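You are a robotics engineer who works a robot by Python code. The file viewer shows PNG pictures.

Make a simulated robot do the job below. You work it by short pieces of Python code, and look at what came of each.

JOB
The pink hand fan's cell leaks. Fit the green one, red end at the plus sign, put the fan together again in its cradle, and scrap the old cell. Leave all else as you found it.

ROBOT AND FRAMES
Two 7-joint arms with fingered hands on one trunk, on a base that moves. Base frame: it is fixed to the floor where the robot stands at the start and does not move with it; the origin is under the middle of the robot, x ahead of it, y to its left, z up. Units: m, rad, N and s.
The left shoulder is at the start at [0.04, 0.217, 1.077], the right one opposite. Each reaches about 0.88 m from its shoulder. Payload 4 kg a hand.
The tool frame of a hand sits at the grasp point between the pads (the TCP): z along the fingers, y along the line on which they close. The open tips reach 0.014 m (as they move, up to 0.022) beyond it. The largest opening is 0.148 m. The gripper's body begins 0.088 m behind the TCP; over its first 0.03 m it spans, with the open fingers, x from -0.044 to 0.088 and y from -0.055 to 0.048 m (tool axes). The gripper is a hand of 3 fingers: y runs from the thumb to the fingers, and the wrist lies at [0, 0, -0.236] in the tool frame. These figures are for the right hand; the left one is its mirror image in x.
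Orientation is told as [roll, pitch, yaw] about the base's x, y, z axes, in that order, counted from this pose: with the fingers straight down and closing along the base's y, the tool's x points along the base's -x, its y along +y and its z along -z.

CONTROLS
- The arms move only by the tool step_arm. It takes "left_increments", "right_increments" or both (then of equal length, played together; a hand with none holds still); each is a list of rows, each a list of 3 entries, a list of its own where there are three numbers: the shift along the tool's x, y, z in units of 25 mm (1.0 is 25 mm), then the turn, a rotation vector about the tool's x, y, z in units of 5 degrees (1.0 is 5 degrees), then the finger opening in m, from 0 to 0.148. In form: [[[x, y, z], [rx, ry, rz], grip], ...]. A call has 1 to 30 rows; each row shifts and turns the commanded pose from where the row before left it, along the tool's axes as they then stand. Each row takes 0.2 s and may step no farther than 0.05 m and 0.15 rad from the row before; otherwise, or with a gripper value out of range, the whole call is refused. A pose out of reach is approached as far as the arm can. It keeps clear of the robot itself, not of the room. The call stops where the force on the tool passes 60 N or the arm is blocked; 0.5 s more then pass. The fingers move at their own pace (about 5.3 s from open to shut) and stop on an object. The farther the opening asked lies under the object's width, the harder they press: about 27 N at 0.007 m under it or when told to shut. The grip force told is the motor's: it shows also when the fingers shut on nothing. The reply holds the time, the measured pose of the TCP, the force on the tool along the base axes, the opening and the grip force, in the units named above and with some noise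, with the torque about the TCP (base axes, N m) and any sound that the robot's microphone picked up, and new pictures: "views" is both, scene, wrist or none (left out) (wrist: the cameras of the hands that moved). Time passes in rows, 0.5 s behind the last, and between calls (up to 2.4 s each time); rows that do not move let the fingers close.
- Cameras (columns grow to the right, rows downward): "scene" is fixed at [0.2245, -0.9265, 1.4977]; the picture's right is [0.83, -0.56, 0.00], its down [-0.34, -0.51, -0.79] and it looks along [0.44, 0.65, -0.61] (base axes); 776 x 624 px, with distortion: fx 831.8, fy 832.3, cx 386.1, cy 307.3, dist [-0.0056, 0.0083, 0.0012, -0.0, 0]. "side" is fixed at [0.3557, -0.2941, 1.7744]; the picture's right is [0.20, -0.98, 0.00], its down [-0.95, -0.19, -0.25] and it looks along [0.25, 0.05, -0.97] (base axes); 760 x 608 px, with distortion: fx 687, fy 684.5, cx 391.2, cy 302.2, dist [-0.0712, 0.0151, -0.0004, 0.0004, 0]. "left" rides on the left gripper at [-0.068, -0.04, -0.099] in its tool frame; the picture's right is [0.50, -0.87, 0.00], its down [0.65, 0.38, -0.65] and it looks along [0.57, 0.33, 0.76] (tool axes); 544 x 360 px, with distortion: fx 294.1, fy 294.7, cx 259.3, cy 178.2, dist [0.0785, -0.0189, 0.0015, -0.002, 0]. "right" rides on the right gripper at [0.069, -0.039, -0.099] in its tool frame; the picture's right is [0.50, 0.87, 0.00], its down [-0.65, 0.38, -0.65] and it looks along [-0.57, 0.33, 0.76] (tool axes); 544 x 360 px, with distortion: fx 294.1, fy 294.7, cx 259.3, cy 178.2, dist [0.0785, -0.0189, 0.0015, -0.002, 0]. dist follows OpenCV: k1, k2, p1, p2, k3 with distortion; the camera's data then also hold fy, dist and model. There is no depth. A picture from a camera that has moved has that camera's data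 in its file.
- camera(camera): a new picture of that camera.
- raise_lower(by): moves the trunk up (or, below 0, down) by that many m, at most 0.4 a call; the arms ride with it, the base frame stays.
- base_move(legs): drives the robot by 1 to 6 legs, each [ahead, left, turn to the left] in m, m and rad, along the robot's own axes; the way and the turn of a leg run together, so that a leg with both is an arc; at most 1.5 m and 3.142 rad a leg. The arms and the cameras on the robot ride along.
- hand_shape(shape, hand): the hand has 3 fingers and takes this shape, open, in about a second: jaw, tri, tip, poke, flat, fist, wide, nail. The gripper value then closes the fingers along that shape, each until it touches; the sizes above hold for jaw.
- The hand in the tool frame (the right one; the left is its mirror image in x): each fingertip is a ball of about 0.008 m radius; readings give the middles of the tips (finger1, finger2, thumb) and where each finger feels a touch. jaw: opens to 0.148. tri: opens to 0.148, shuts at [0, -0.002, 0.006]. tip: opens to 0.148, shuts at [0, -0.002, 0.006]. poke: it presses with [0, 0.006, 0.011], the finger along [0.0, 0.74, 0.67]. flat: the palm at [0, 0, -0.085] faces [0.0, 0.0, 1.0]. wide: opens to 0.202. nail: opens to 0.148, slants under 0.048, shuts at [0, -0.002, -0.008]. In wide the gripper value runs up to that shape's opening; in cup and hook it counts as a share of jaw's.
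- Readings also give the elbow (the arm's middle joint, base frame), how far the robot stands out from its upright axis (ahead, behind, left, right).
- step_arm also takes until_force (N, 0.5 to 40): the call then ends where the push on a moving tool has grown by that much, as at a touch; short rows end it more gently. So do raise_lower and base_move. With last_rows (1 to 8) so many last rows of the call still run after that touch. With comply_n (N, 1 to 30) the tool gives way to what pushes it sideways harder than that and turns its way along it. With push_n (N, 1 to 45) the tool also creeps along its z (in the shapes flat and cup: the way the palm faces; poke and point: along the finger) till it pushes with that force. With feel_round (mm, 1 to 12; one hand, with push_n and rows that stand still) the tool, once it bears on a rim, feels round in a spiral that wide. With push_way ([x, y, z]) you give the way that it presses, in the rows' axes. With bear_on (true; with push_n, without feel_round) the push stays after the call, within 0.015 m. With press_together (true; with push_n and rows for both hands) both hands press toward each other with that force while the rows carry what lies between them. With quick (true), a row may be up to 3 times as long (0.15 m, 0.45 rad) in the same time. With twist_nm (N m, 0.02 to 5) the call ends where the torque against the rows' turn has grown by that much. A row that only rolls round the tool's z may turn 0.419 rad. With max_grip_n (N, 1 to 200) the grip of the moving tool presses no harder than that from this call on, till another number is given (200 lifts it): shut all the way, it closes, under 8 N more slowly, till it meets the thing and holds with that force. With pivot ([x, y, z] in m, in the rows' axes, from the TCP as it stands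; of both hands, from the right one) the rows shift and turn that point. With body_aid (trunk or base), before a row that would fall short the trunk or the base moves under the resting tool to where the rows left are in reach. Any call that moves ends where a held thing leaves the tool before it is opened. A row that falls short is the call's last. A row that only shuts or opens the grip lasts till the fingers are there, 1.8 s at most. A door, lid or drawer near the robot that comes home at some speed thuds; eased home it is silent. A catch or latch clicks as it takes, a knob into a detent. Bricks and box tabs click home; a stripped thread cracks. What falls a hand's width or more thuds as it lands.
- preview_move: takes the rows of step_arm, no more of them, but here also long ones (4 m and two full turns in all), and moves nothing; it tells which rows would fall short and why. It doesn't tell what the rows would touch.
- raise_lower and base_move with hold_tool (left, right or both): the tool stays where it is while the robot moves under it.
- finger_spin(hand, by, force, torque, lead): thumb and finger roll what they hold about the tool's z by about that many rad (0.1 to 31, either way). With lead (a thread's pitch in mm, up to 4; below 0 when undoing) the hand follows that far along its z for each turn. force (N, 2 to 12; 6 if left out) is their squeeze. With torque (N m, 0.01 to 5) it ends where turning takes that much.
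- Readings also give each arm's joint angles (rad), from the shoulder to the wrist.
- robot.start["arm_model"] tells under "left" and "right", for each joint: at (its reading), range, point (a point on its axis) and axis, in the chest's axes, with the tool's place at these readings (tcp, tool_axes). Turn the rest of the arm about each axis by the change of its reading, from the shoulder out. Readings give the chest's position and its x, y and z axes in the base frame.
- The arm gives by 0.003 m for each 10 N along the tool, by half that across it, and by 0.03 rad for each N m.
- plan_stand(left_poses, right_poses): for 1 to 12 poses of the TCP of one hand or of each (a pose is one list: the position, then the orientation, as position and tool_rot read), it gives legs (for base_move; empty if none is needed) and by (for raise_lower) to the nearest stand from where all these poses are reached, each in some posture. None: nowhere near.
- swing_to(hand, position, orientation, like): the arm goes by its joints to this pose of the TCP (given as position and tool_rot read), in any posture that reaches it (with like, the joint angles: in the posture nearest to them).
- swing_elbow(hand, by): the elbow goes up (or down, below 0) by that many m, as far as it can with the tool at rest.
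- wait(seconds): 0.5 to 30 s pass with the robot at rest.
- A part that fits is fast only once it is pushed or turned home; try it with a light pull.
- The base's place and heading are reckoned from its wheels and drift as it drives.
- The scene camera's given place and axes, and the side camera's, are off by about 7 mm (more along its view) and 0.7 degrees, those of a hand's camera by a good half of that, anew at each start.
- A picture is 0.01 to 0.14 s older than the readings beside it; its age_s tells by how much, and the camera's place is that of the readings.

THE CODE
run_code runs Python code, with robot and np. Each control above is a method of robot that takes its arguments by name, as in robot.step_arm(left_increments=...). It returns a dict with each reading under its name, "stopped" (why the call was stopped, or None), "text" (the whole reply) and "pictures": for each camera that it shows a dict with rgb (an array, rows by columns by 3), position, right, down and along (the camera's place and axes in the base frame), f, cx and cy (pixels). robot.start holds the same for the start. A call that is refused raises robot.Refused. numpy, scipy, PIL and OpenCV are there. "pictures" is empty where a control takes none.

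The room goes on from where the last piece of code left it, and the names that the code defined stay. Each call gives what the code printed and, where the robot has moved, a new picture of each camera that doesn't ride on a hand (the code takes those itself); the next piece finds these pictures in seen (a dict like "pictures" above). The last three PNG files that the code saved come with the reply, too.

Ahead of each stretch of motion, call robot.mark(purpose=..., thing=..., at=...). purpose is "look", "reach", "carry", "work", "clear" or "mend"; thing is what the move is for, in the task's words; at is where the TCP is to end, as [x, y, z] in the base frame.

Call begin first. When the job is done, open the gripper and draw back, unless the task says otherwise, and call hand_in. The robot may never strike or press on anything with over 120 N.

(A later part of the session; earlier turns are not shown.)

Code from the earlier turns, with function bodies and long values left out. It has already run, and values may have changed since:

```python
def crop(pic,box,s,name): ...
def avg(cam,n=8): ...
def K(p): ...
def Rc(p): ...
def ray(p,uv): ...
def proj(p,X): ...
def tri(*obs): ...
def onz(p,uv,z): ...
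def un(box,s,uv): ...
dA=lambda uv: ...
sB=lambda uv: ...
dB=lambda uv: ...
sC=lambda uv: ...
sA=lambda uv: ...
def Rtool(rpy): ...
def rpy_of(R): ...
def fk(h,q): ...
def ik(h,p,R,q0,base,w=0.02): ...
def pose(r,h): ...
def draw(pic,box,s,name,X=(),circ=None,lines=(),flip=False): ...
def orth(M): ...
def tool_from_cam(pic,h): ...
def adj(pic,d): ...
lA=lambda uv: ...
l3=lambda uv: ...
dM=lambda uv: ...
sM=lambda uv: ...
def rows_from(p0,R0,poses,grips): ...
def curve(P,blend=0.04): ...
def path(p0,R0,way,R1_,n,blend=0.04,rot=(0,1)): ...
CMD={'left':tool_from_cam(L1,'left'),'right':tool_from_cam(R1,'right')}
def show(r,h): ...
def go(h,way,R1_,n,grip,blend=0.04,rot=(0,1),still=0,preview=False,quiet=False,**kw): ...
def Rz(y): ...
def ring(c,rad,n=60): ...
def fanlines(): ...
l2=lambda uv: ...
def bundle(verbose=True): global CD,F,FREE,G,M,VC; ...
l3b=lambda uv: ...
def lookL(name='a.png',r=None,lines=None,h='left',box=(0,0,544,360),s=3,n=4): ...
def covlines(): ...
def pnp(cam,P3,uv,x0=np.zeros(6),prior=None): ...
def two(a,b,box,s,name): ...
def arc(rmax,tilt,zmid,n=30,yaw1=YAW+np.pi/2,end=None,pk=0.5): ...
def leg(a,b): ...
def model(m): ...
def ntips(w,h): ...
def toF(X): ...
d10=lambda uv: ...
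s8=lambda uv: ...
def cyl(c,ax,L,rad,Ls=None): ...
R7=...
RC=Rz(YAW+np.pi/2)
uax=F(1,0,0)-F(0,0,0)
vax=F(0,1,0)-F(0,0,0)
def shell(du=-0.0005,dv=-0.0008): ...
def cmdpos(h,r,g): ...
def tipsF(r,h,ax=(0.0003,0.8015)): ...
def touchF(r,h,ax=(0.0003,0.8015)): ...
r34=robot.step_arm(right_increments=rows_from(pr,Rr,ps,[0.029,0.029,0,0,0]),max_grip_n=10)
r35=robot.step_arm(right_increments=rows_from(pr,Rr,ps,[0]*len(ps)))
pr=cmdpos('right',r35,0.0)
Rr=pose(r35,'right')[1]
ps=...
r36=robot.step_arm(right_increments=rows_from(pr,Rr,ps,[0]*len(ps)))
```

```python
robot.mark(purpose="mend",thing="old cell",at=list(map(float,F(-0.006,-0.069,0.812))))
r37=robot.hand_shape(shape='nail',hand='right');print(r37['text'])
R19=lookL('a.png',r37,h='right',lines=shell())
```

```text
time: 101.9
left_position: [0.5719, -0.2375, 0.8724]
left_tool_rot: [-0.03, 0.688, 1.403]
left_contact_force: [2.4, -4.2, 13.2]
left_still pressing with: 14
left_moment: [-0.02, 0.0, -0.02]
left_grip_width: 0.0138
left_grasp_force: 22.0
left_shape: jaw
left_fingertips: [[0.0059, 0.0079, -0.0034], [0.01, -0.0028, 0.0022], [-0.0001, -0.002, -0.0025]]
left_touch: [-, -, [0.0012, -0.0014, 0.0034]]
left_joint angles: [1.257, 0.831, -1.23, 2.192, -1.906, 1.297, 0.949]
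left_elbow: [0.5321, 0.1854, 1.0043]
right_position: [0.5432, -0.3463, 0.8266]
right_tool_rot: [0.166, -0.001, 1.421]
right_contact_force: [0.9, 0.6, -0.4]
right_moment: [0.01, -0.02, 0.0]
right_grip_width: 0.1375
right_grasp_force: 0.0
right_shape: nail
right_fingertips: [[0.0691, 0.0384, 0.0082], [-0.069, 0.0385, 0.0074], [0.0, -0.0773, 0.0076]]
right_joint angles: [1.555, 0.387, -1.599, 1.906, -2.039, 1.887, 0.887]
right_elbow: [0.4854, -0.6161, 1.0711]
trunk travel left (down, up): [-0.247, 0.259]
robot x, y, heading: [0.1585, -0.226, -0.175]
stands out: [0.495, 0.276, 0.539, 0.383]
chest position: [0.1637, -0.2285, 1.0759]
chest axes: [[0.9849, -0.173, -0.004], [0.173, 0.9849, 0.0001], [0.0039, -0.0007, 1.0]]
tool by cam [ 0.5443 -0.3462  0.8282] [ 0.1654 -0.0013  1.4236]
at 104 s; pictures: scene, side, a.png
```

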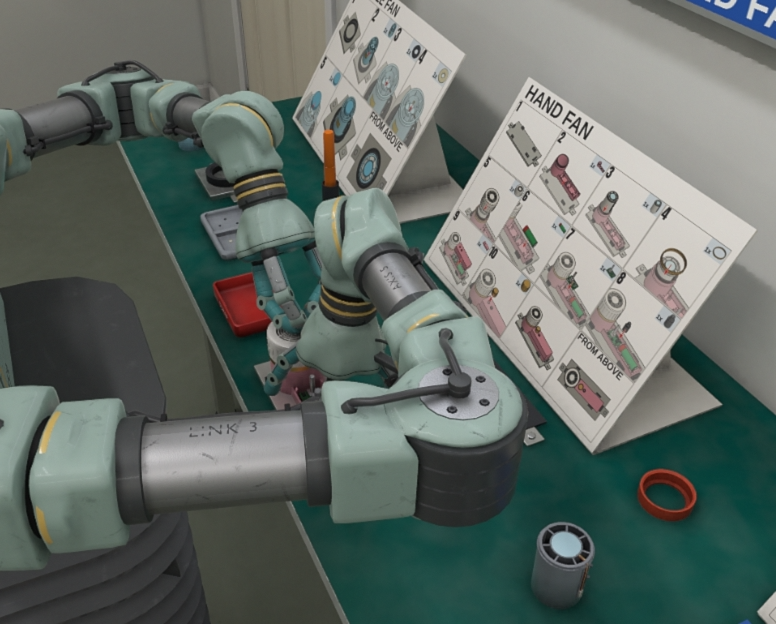

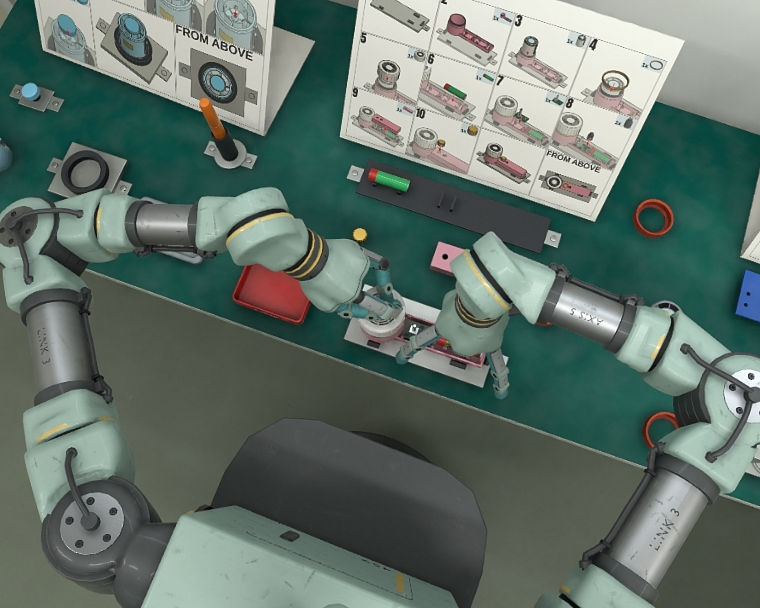

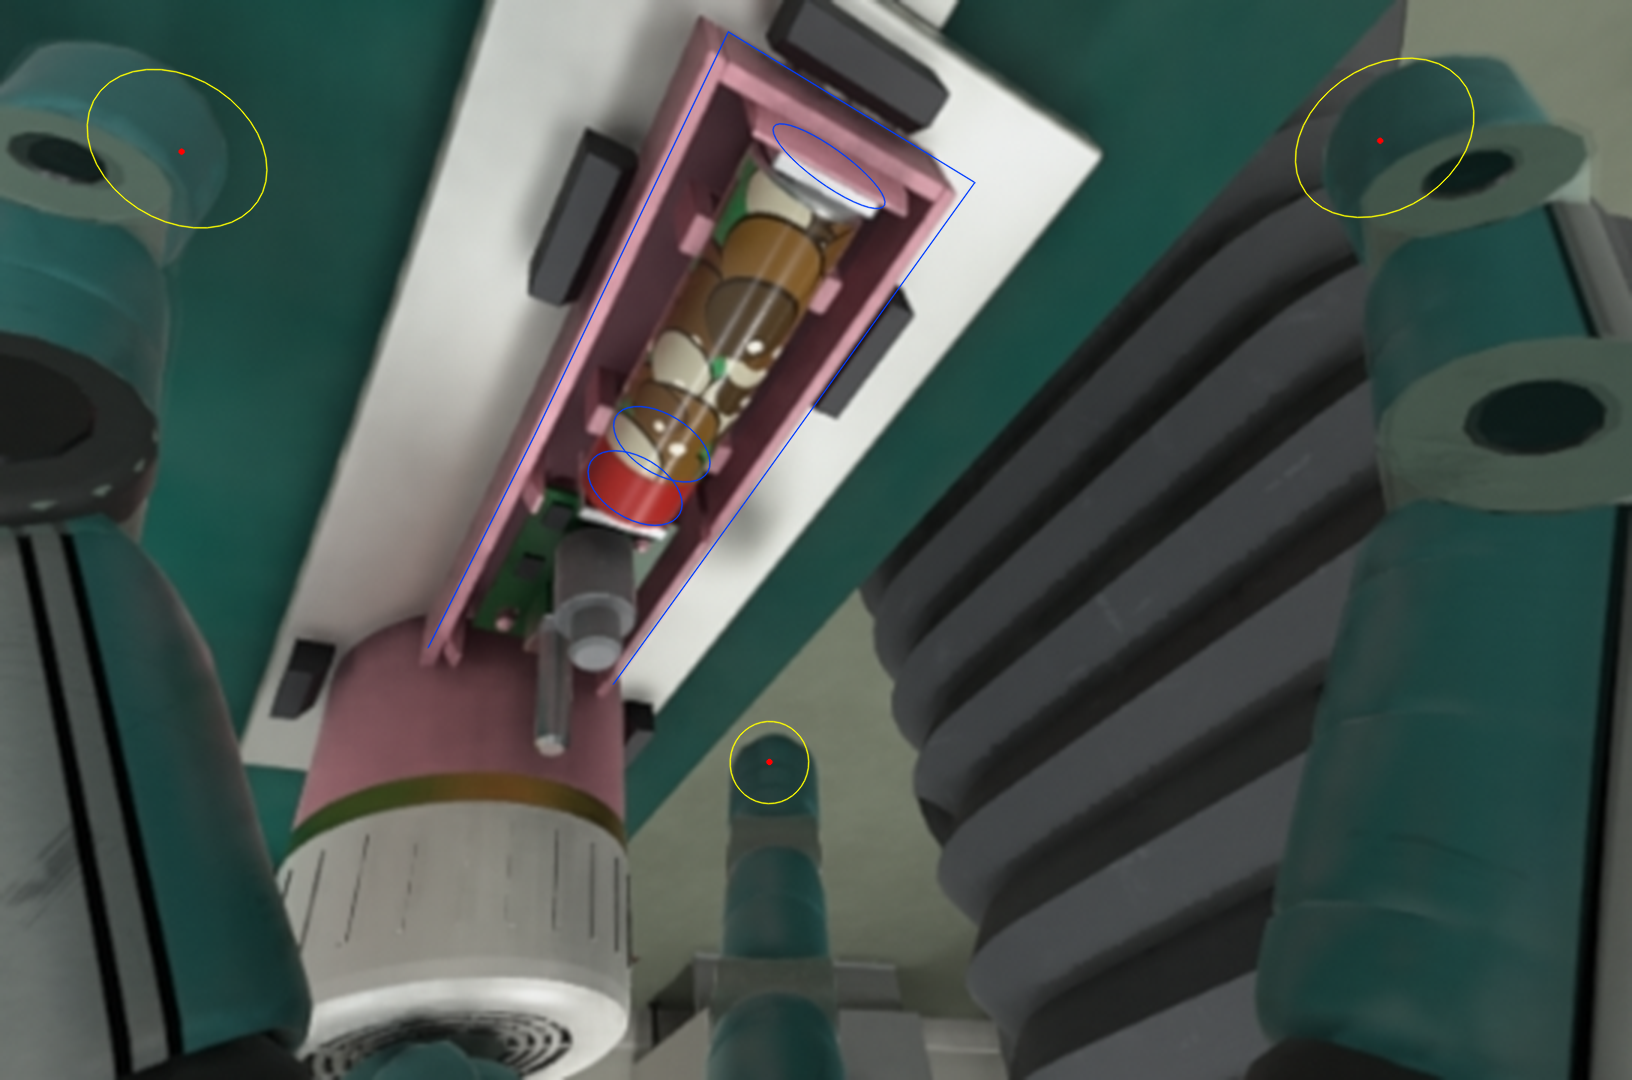

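```python
pr=cmdpos('right',r37,0.148);Rr=pose(r37,'right')[1];print(pr)
pg=F(-0.0055,-0.068,0.826)
ps=path(pr,Rr,[pg],RC,8)+[(pg,RC)]*12
Rl=pose(r37,'left')[1]
rowsL=[[list(map(float,Rl.T@np.array([0,0,0.0005 if i<2 else 0])/0.025)),[0,0,0],0.0] for i in range(20)]
r38=robot.step_arm(right_increments=rows_from(pr,Rr,ps,[0.032]*20),left_increments=rowsL);CMD['right']=ps[-1] if not r38['stopped'] else pose(r38,'right');print(r38['text']);tipsF(r38,'right')
R20=lookL('a.png',r38,h='right',lines=shell())
L20=lookL('b.png',r38,h='left',lines=[])
```

```text
[ 0.5435 -0.3461  0.829 ]
time: 111.2
left_position: [0.5721, -0.2376, 0.8724]
left_tool_rot: [-0.032, 0.688, 1.403]
left_contact_force: [3.6, -4.5, 13.2]
left_mean force: [3.1, -4.36, 12.9]
left_moment: [-0.02, -0.02, -0.03]
left_grip_width: 0.0138
left_grasp_force: 22.0
left_shape: jaw
left_fingertips: [[0.0059, 0.0079, -0.0034], [0.01, -0.0028, 0.0022], [-0.0001, -0.002, -0.0025]]
left_touch: [-, -, [0.0008, -0.0013, 0.0028]]
left_joint angles: [1.257, 0.831, -1.23, 2.192, -1.906, 1.297, 0.949]
left_elbow: [0.5321, 0.1854, 1.0043]
right_position: [0.5445, -0.3443, 0.8244]
right_tool_rot: [-0.002, -0.003, 1.423]
right_contact_force: [0.0, 0.1, 0.1]
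right_mean force: [0.01, -0.11, 0.14]
right_moment: [0.02, -0.01, 0.0]
right_grip_width: 0.0317
right_grasp_force: 0.1
right_shape: nail
right_fingertips: [[0.0211, 0.0119, -0.0076], [-0.0211, 0.0121, -0.0083], [-0.0002, -0.0231, -0.0084]]
right_joint angles: [1.566, 0.394, -1.616, 2.049, -2.189, 1.854, 1.042]
right_elbow: [0.4836, -0.6185, 1.073]
left joints allow a turn about the tool's z of: [4.014, -2.793]
right joints allow a turn about the tool's z of: [2.443, -4.189]
trunk travel left (down, up): [-0.247, 0.259]
robot x, y, heading: [0.1585, -0.226, -0.175]
stands out: [0.474, 0.276, 0.539, 0.387]
chest position: [0.1637, -0.2286, 1.0759]
chest axes: [[0.9849, -0.1731, -0.0039], [0.1731, 0.9849, 0.0001], [0.0039, -0.0008, 1.0]]
tip u,v,dz mm [-18.6 -88.6  30.4] angle 59 dist 35.6
tip u,v,dz mm [-18.8 -46.4  31.2] angle 59 dist 36.5
tip u,v,dz mm [ 16.4 -67.3  31.3] angle 62 dist 35.4
tool by cam [ 0.5452 -0.3455  0.8237] [-0.0004  0.0026  1.4233]
tool by cam [ 0.5723 -0.2377  0.8716] [-0.0321  0.6879  1.4027]
at 116 s; pictures: scene, side, a.png, b.png
```

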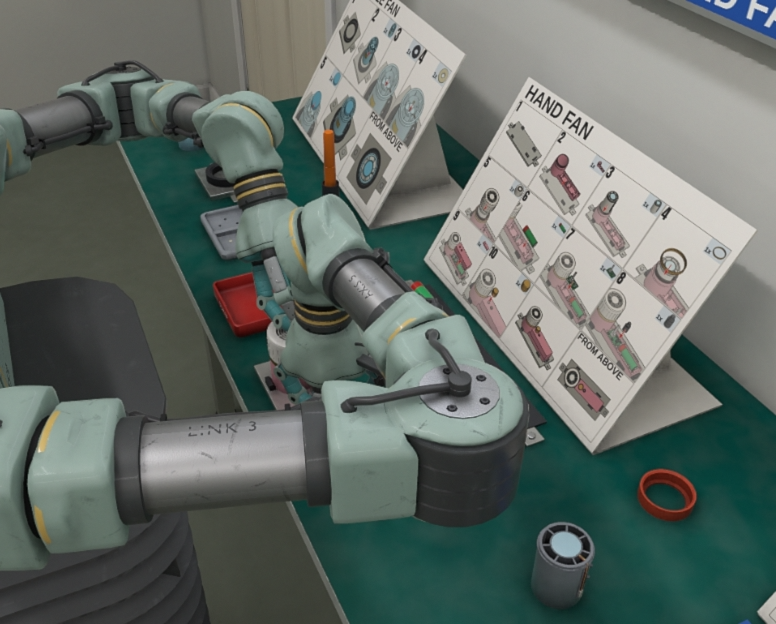

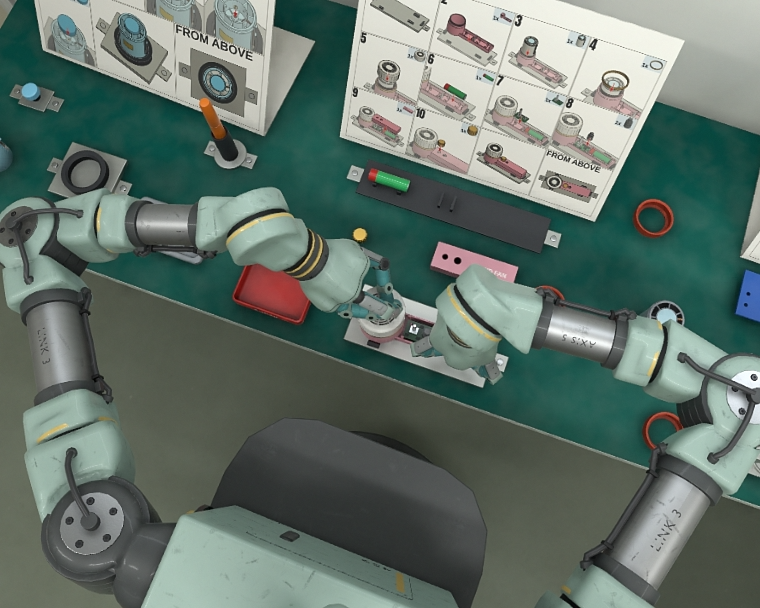

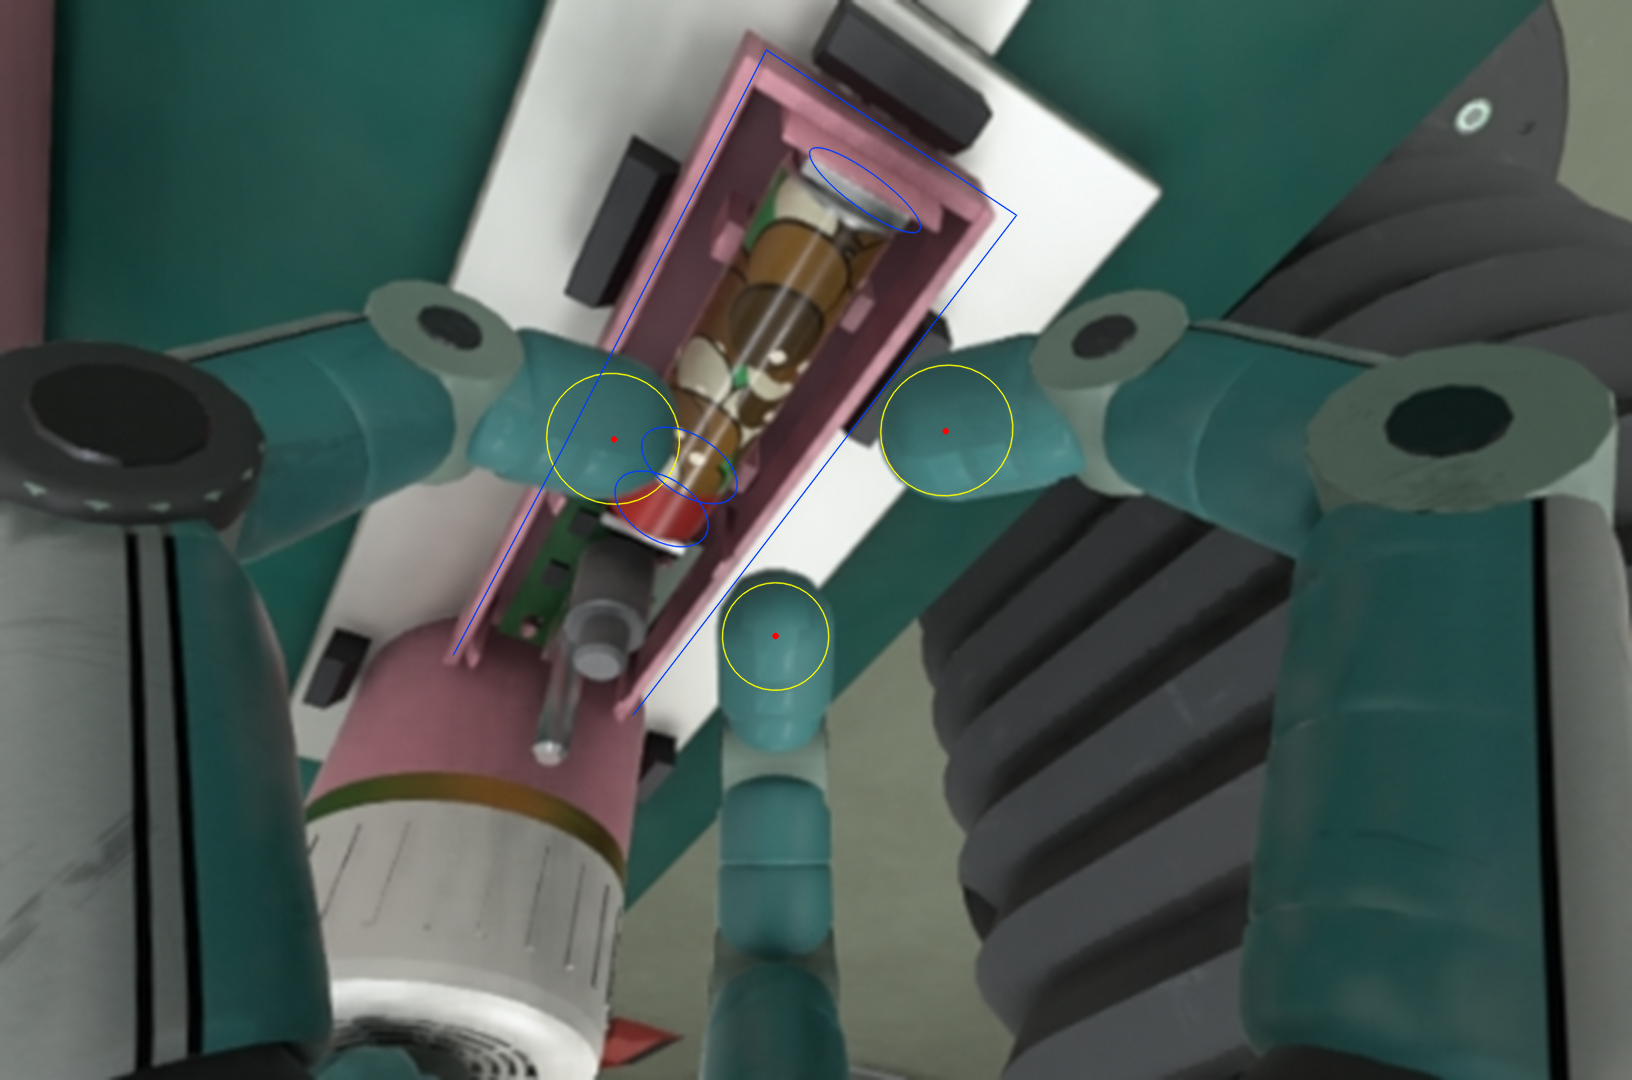

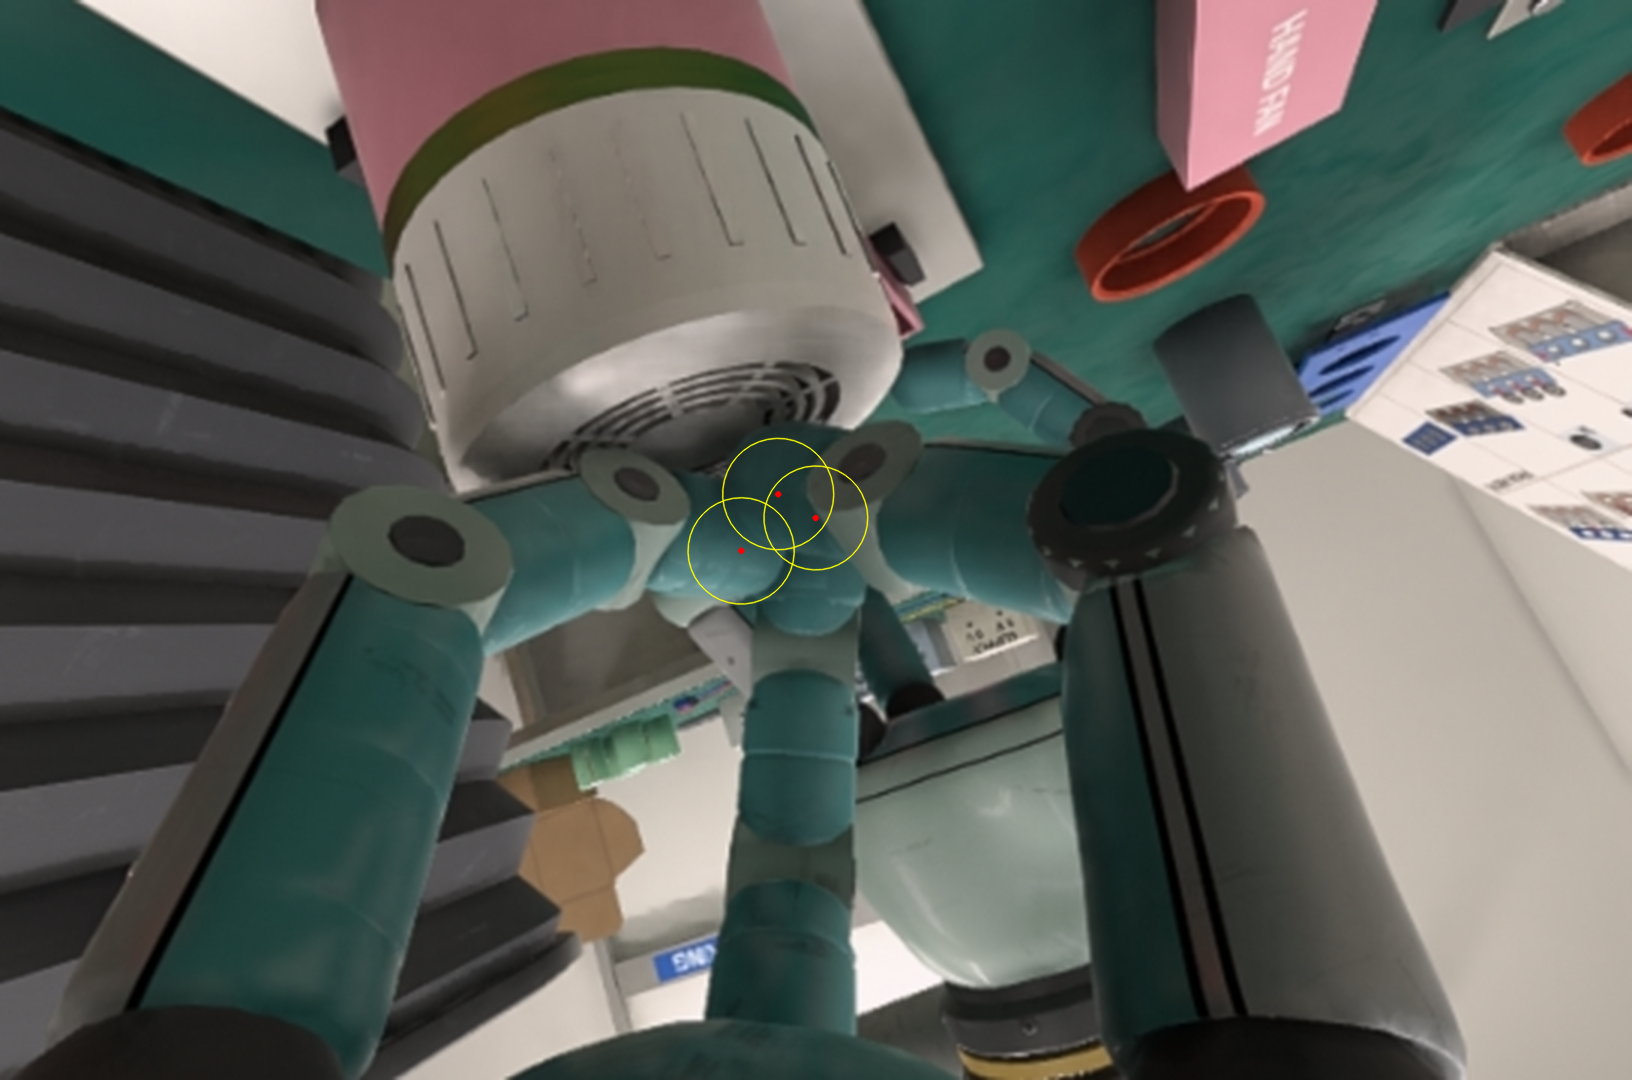

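```python
pr=cmdpos('right',r38,0.032);print(pr);Rr=RC
pg=F(-0.0055,-0.069,0.8015)
ps=[(pr+(pg-pr)*t,RC) for t in (0.1,0.3,0.52,0.7,0.83,0.93,1)]
r39=robot.step_arm(right_increments=rows_from(pr,Rr,ps,[0.036]*len(ps)));CMD['right']=ps[-1] if not r39['stopped'] else pose(r39,'right');show(r39,'right')
AX=(0.0012,0.8015);tipsF(r39,'right',AX);touchF(r39,'right',AX);print(r39['left_contact_force'])
R21=lookL('a.png',r39,h='right',lines=shell(0.0012,0),box=(100,0,440,300),s=4)
```

```text
[ 0.5453 -0.3448  0.8239]
time: 120.0
right_position: [0.5442, -0.345, 0.8029]
right_tool_rot: [-0.002, -0.003, 1.423]
right_contact_force: [-0.4, 0.2, 0.2]
right_moment: [-0.01, 0.04, 0.0]
right_grip_width: 0.0347
right_grasp_force: 0.0
right_shape: nail
right_fingertips: [[0.0214, 0.0131, -0.0075], [-0.023, 0.0127, -0.0077], [0.0007, -0.0252, -0.0078]]
right_touch: [[0.017, 0.0125, 0.0], -, -]
right_joint angles: [1.527, 0.393, -1.642, 2.039, -2.225, 1.826, 1.051]
right_elbow: [0.4877, -0.617, 1.0589]
right joints allow a turn about the tool's z of: [2.443, -4.189]
robot x, y, heading: [0.1585, -0.226, -0.175]
chest position: [0.1637, -0.2286, 1.0759]
stopped: None | cmd [ 0.5451 -0.346   0.8015] [0.     0.     1.4221]
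tip u,v,dz mm [-20.8 -89.6   8.8] angle 23 dist 22.6
tip u,v,dz mm [-20.5 -45.2   9.1] angle 24 dist 22.4
tip u,v,dz mm [ 17.4 -68.9   9.2] angle 28 dist 19.7
  touch [-20.2 -85.2   1.3]
[3.7, -4.9, 13.0]
tool by cam [ 0.5448 -0.3455  0.8024] [-0.0003 -0.0004  1.423 ]
at 122 s; pictures: scene, side, a.png
```

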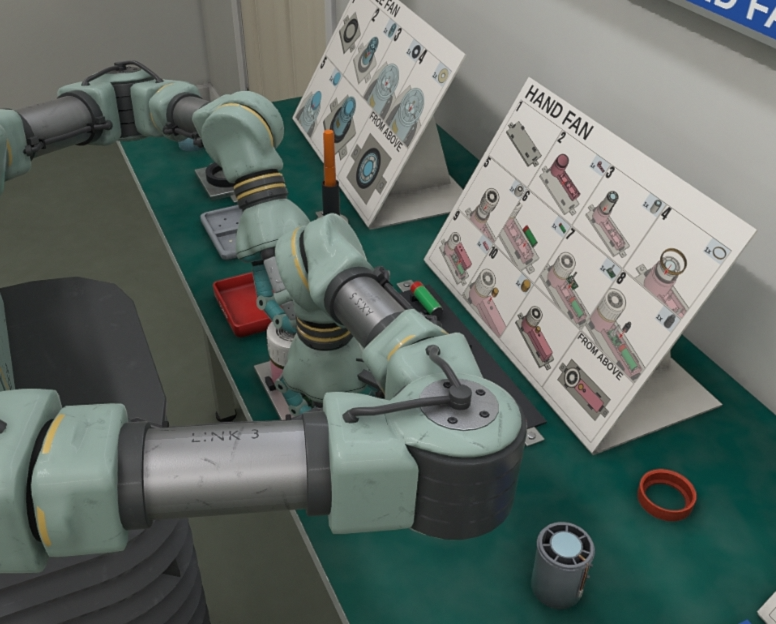

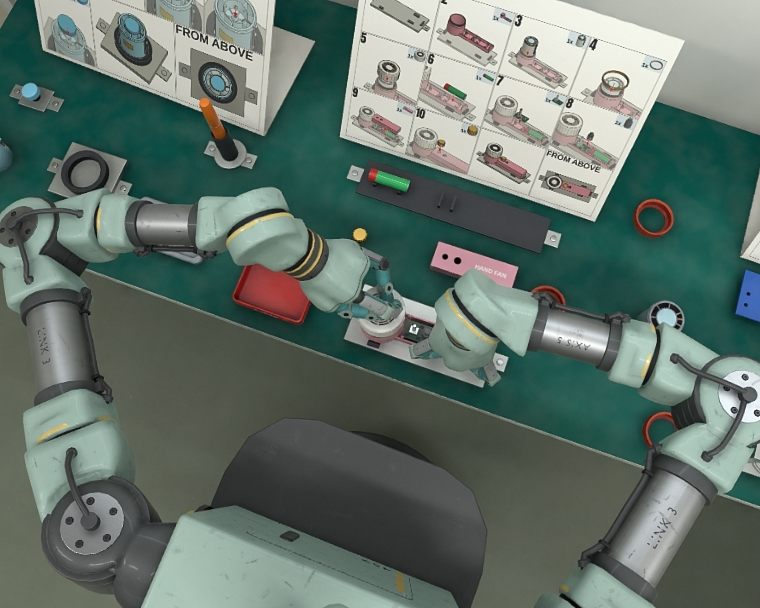

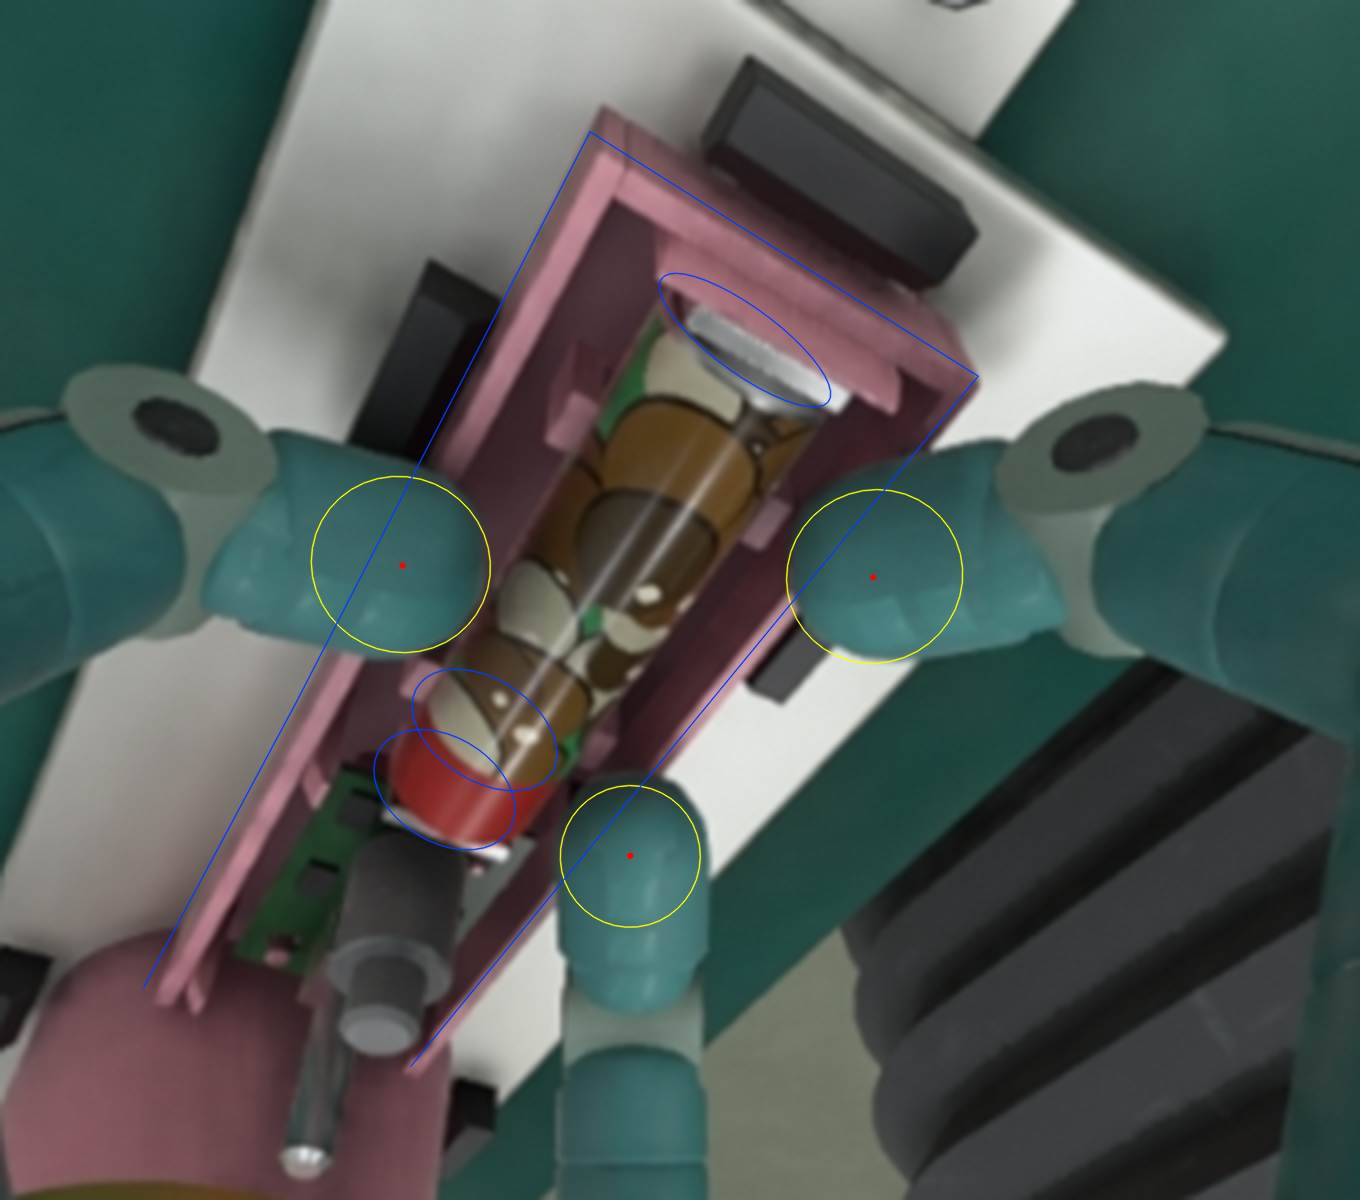

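```python
Z=lambda g:[[0,0,0],[0,0,0],g]
r40=robot.step_arm(right_increments=[Z(0.036)]*3+[Z(0.0)]*4,push_n=4,max_grip_n=16);show(r40,'right')
AX=(0.0005,0.8015);tipsF(r40,'right',AX);touchF(r40,'right',AX);print(r40['left_contact_force'])
R22=lookL('a.png',r40,h='right',lines=shell(0.0005,0),box=(100,0,440,300),s=4)
```

```text
time: 128.2
right_position: [0.5455, -0.3435, 0.8006]
right_tool_rot: [-0.004, -0.001, 1.425]
right_contact_force: [-0.8, 4.2, 4.5]
right_mean force: [-1.41, 2.33, 4.03]
right_moment: [-0.03, -0.08, 0.08]
right_grip_width: 0.013
right_grasp_force: 16.1
right_shape: nail
right_fingertips: [[0.0077, 0.0072, -0.0113], [-0.0047, 0.0082, -0.0076], [-0.0004, -0.0206, -0.0083]]
right_touch: [[0.0033, 0.0042, -0.0056], [-0.0013, 0.0039, -0.0018], [0.0034, -0.0165, -0.0001]]
right_joint angles: [1.525, 0.389, -1.644, 2.042, -2.229, 1.824, 1.054]
right_elbow: [0.4847, -0.617, 1.0567]
right joints allow a turn about the tool's z of: [2.443, -4.189]
robot x, y, heading: [0.1585, -0.226, -0.175]
chest position: [0.163, -0.2278, 1.0758]
stopped: None | cmd [ 0.5451 -0.346   0.8015] [0.     0.     1.4221]
tip u,v,dz mm [-13.2 -74.2  10.4] angle 38 dist 16.8
tip u,v,dz mm [-14.2 -61.8   6.7] angle 25 dist 15.7
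tip u,v,dz mm [ 14.6 -66.1   7.5] angle 27 dist 16.4
  touch [-10.2 -69.8   4.7]
  touch [ -9.9 -65.2   0.9]
  touch [ 10.5 -69.9  -0.7]
[3.7, -3.3, 11.5]
tool by cam [ 0.546  -0.3432  0.8011] [-0.0051 -0.0016  1.4261]
at 131 s; pictures: scene, side, a.png
```

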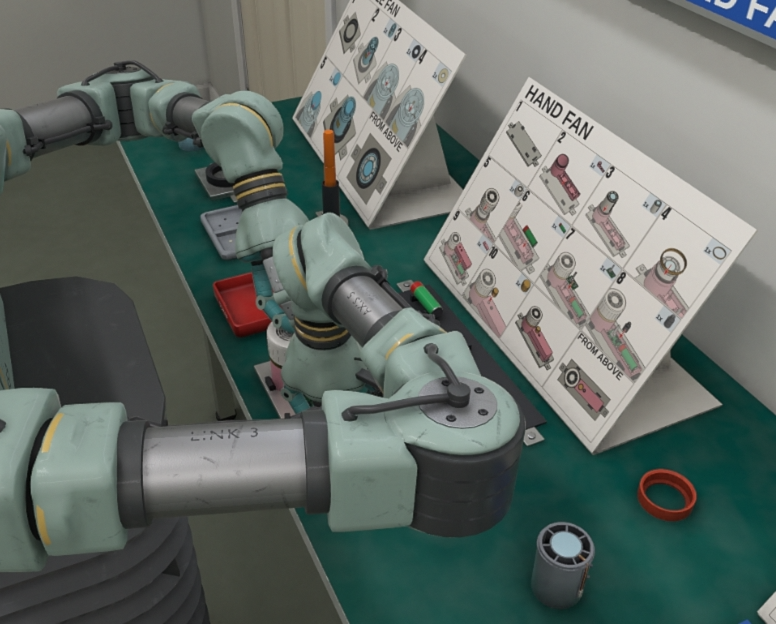

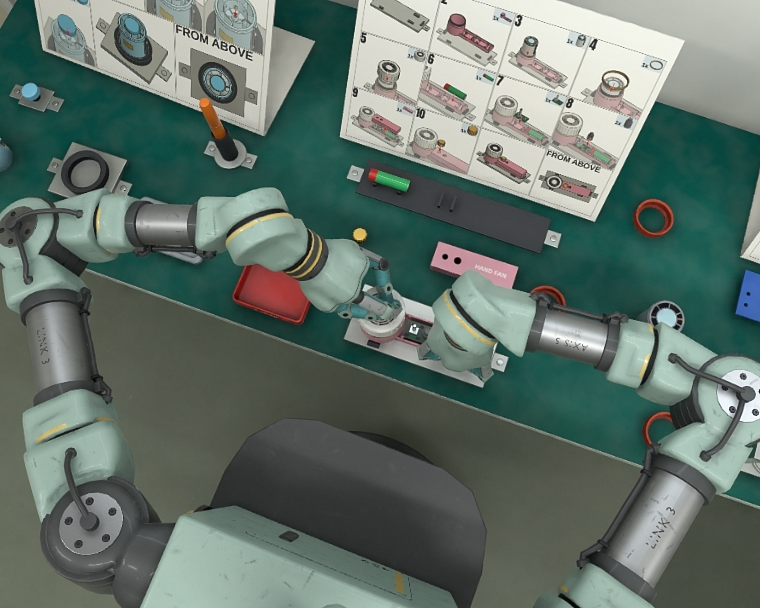

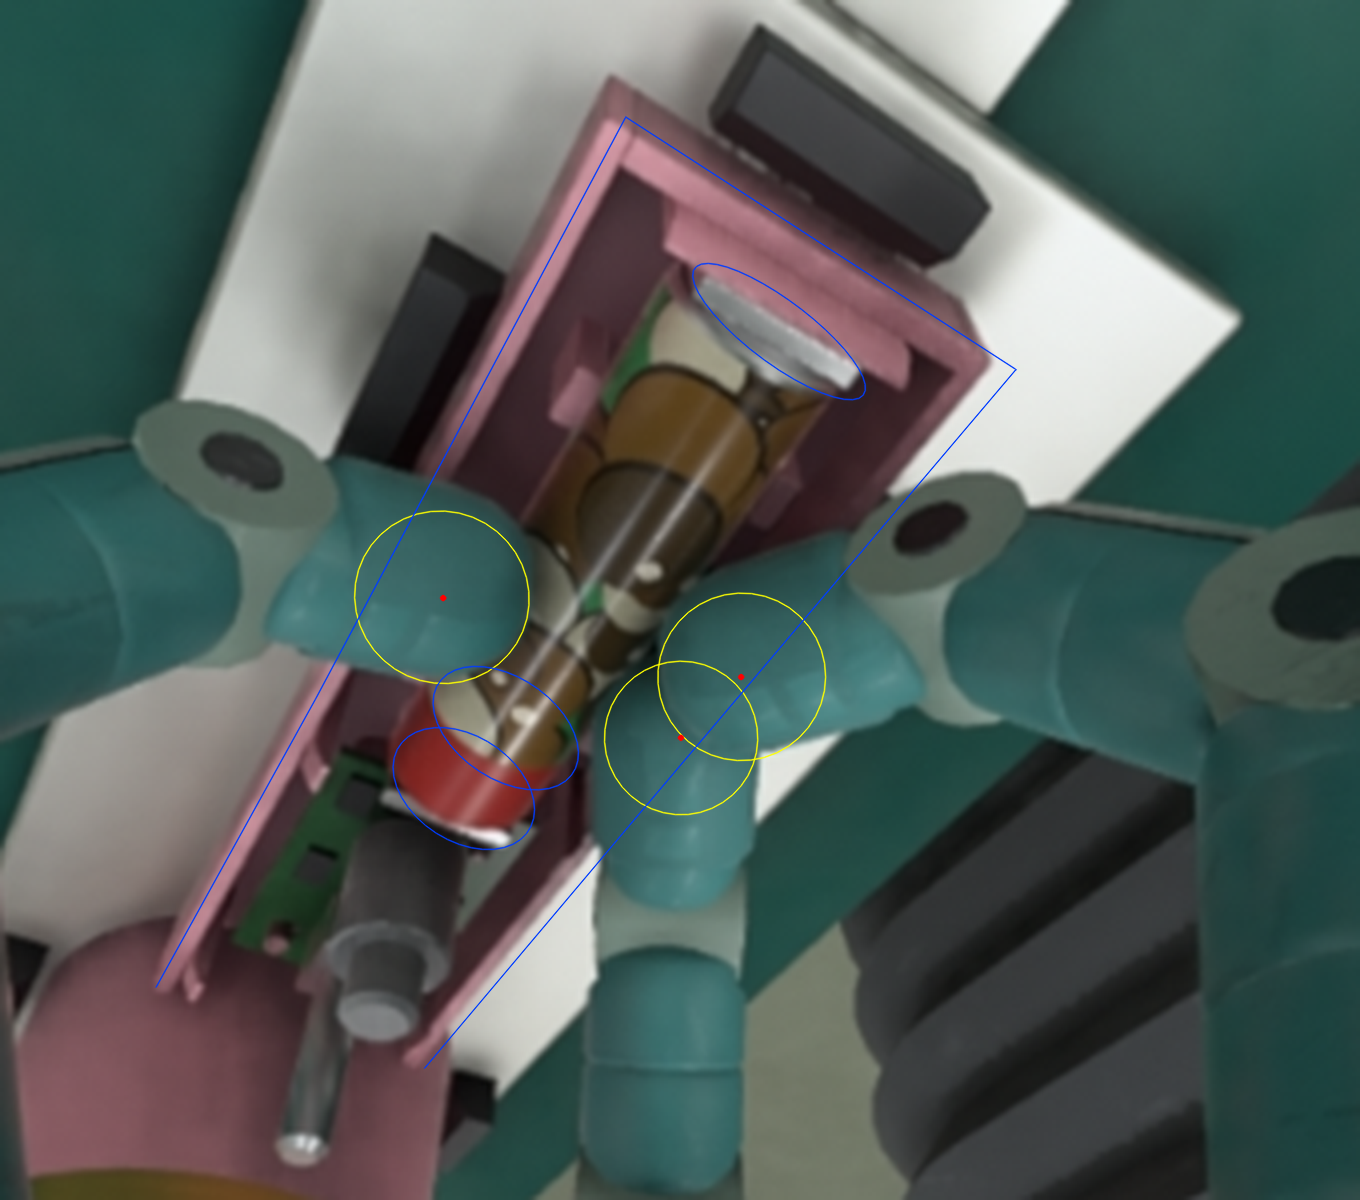

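```python
pr=cmdpos('right',r40,0.0);print(pr);Rr=RC
robot.mark(purpose="work",thing="old cell",at=list(map(float,pr+[0,0,0.016])))
sh_=vax*0.0012-uax*0.0008
ps=[(pr+sh_*min(1,(i+1)/2)+[0,0,dz],Rr) for i,dz in enumerate((0.0015,0.004,0.007,0.010,0.013,0.016))]
r41=robot.step_arm(right_increments=rows_from(pr,Rr,ps,[0]*len(ps)));CMD['right']=ps[-1] if not r41['stopped'] else pose(r41,'right');show(r41,'right');tipsF(r41,'right',AX);touchF(r41,'right',AX);print(r41['left_contact_force'])
R23=lookL('a.png',r41,h='right',lines=shell(0.0005,0),box=(100,0,440,300),s=4)
```

```text
[ 0.5444 -0.3452  0.7999]
time: 134.8
right_position: [0.5436, -0.3423, 0.8159]
right_tool_rot: [-0.002, 0.0, 1.421]
right_contact_force: [-0.1, 0.8, -0.7]
right_moment: [0.0, -0.02, -0.03]
right_grip_width: 0.0
right_grasp_force: 15.8
right_shape: nail
right_fingertips: [[0.0058, 0.0025, -0.0067], [-0.0052, 0.0031, -0.0062], [-0.0001, -0.0075, -0.008]]
right_joint angles: [1.552, 0.391, -1.627, 2.049, -2.203, 1.845, 1.052]
right_elbow: [0.486, -0.6181, 1.0687]
right joints allow a turn about the tool's z of: [2.443, -4.189]
robot x, y, heading: [0.1584, -0.226, -0.175]
chest position: [0.1646, -0.2273, 1.0761]
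stopped in row 6 (right hand): the held thing left the tool; the commanded pose is now the measured one
stopped: stopped in row 6 (right hand): the held thing left the tool; the commanded pose is now the measured one | cmd [ 0.5436 -0.3423  0.8159] [-0.002  0.     1.421]
tip u,v,dz mm [-10.6 -71.4  21.1] angle 63 dist 23.6
tip u,v,dz mm [-11.1 -60.4  20.6] angle 62 dist 23.4
tip u,v,dz mm [ -0.6 -65.5  22.4] angle 89 dist 22.4
[-0.9, -0.3, 3.0]
tool by cam [ 0.5443 -0.3428  0.8164] [-0.0007  0.0008  1.4253]
at 135 s; pictures: scene, side, a.png
```

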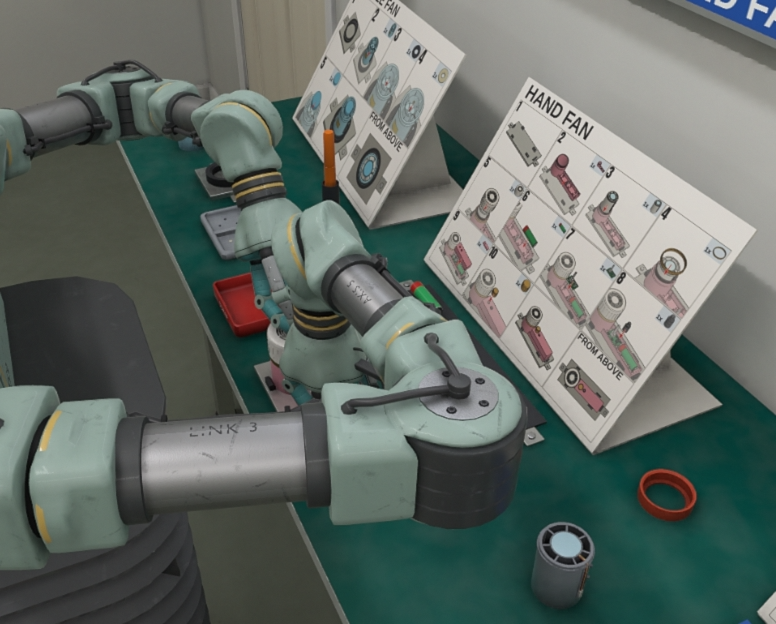

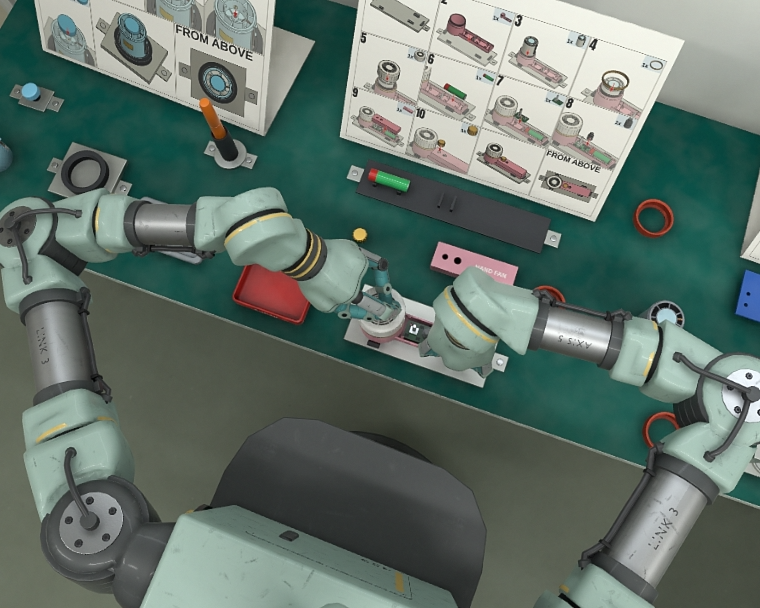

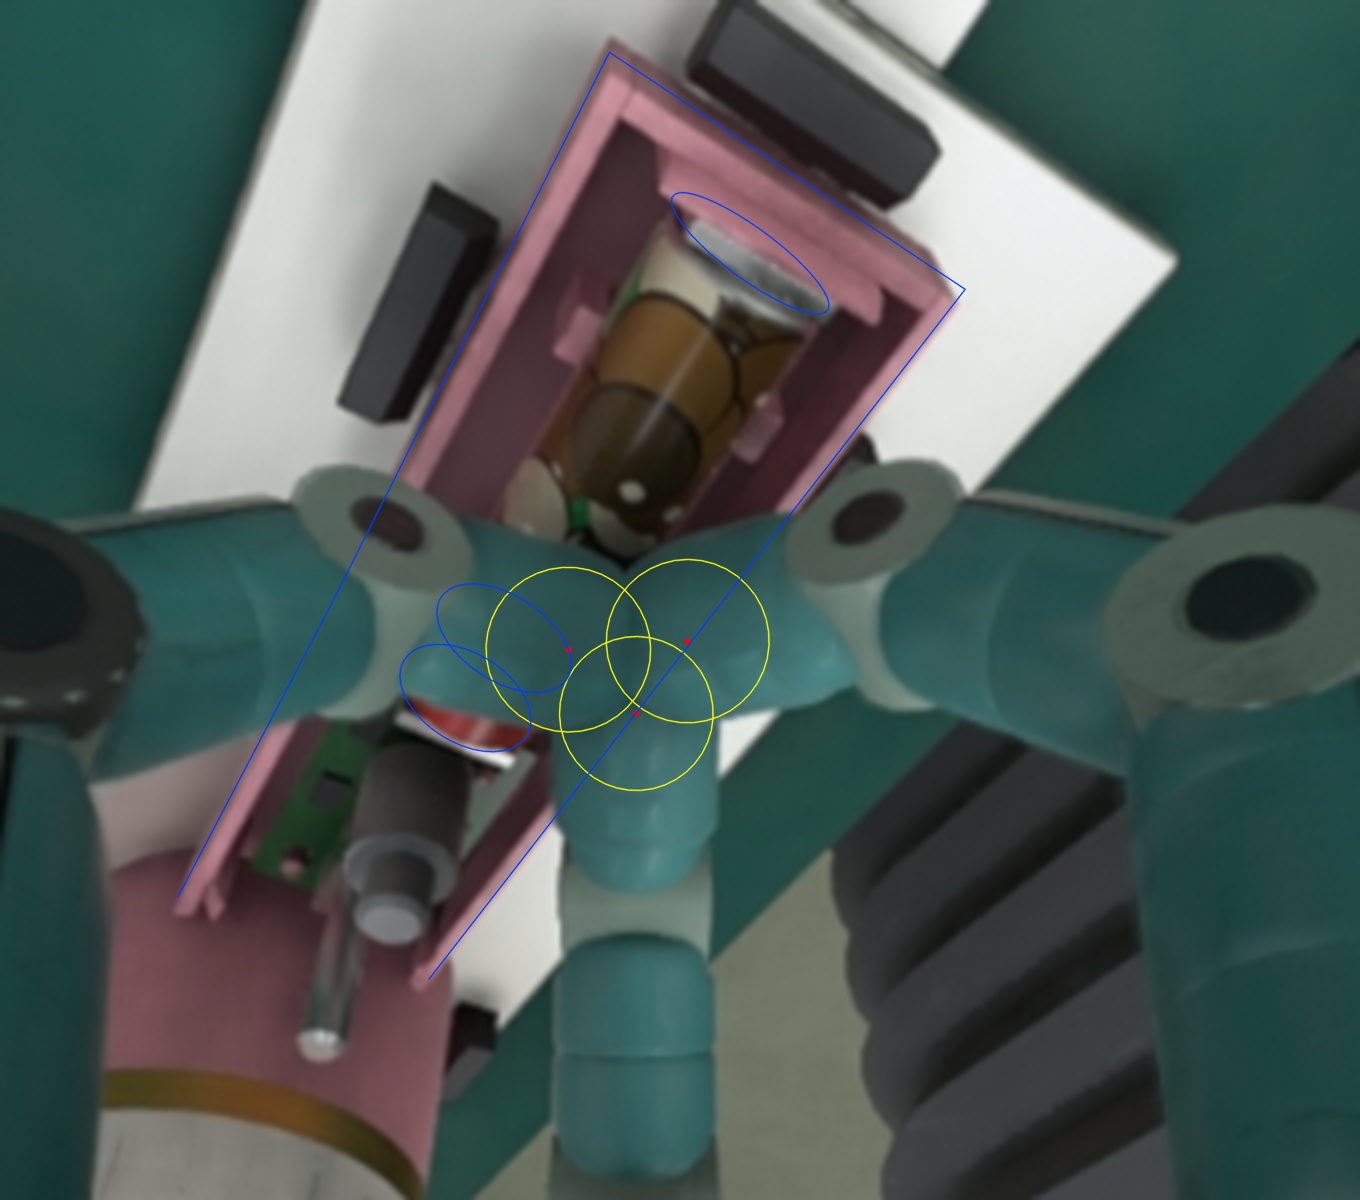

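```python
def sil(cam,c,ax,L,rad):
    d=c-cam['position'];d-=ax*(d@ax);D=np.linalg.norm(d);d/=D;n=np.cross(ax,d);s=rad/D
    return [np.array([c+ax*l+rad*(-d*s+sg*n*np.sqrt(1-s*s)) for l in np.linspace(-L/2,L/2,9)]) for sg in(1,-1)]
def wl(du,dv,z,w=0.0198): return [np.array([F(du+a*w,dv+v,z) for v in np.linspace(-0.1077,0.02,12)]) for a in(1,-1)]
cam=adj(R7,CD['right'])
draw(cam,(330,110,544,350),6,'a.png',lines=wl(0,0,0.801)+sil(cam,F(0,-0.069,0.801),vax,0.064,0.009))
crop(R20,(150,0,360,270),6,'b.png')
crop(R19,(130,0,340,270),6,'c.png')
```

```text
at 135 s; pictures: a.png, b.png, c.png
```

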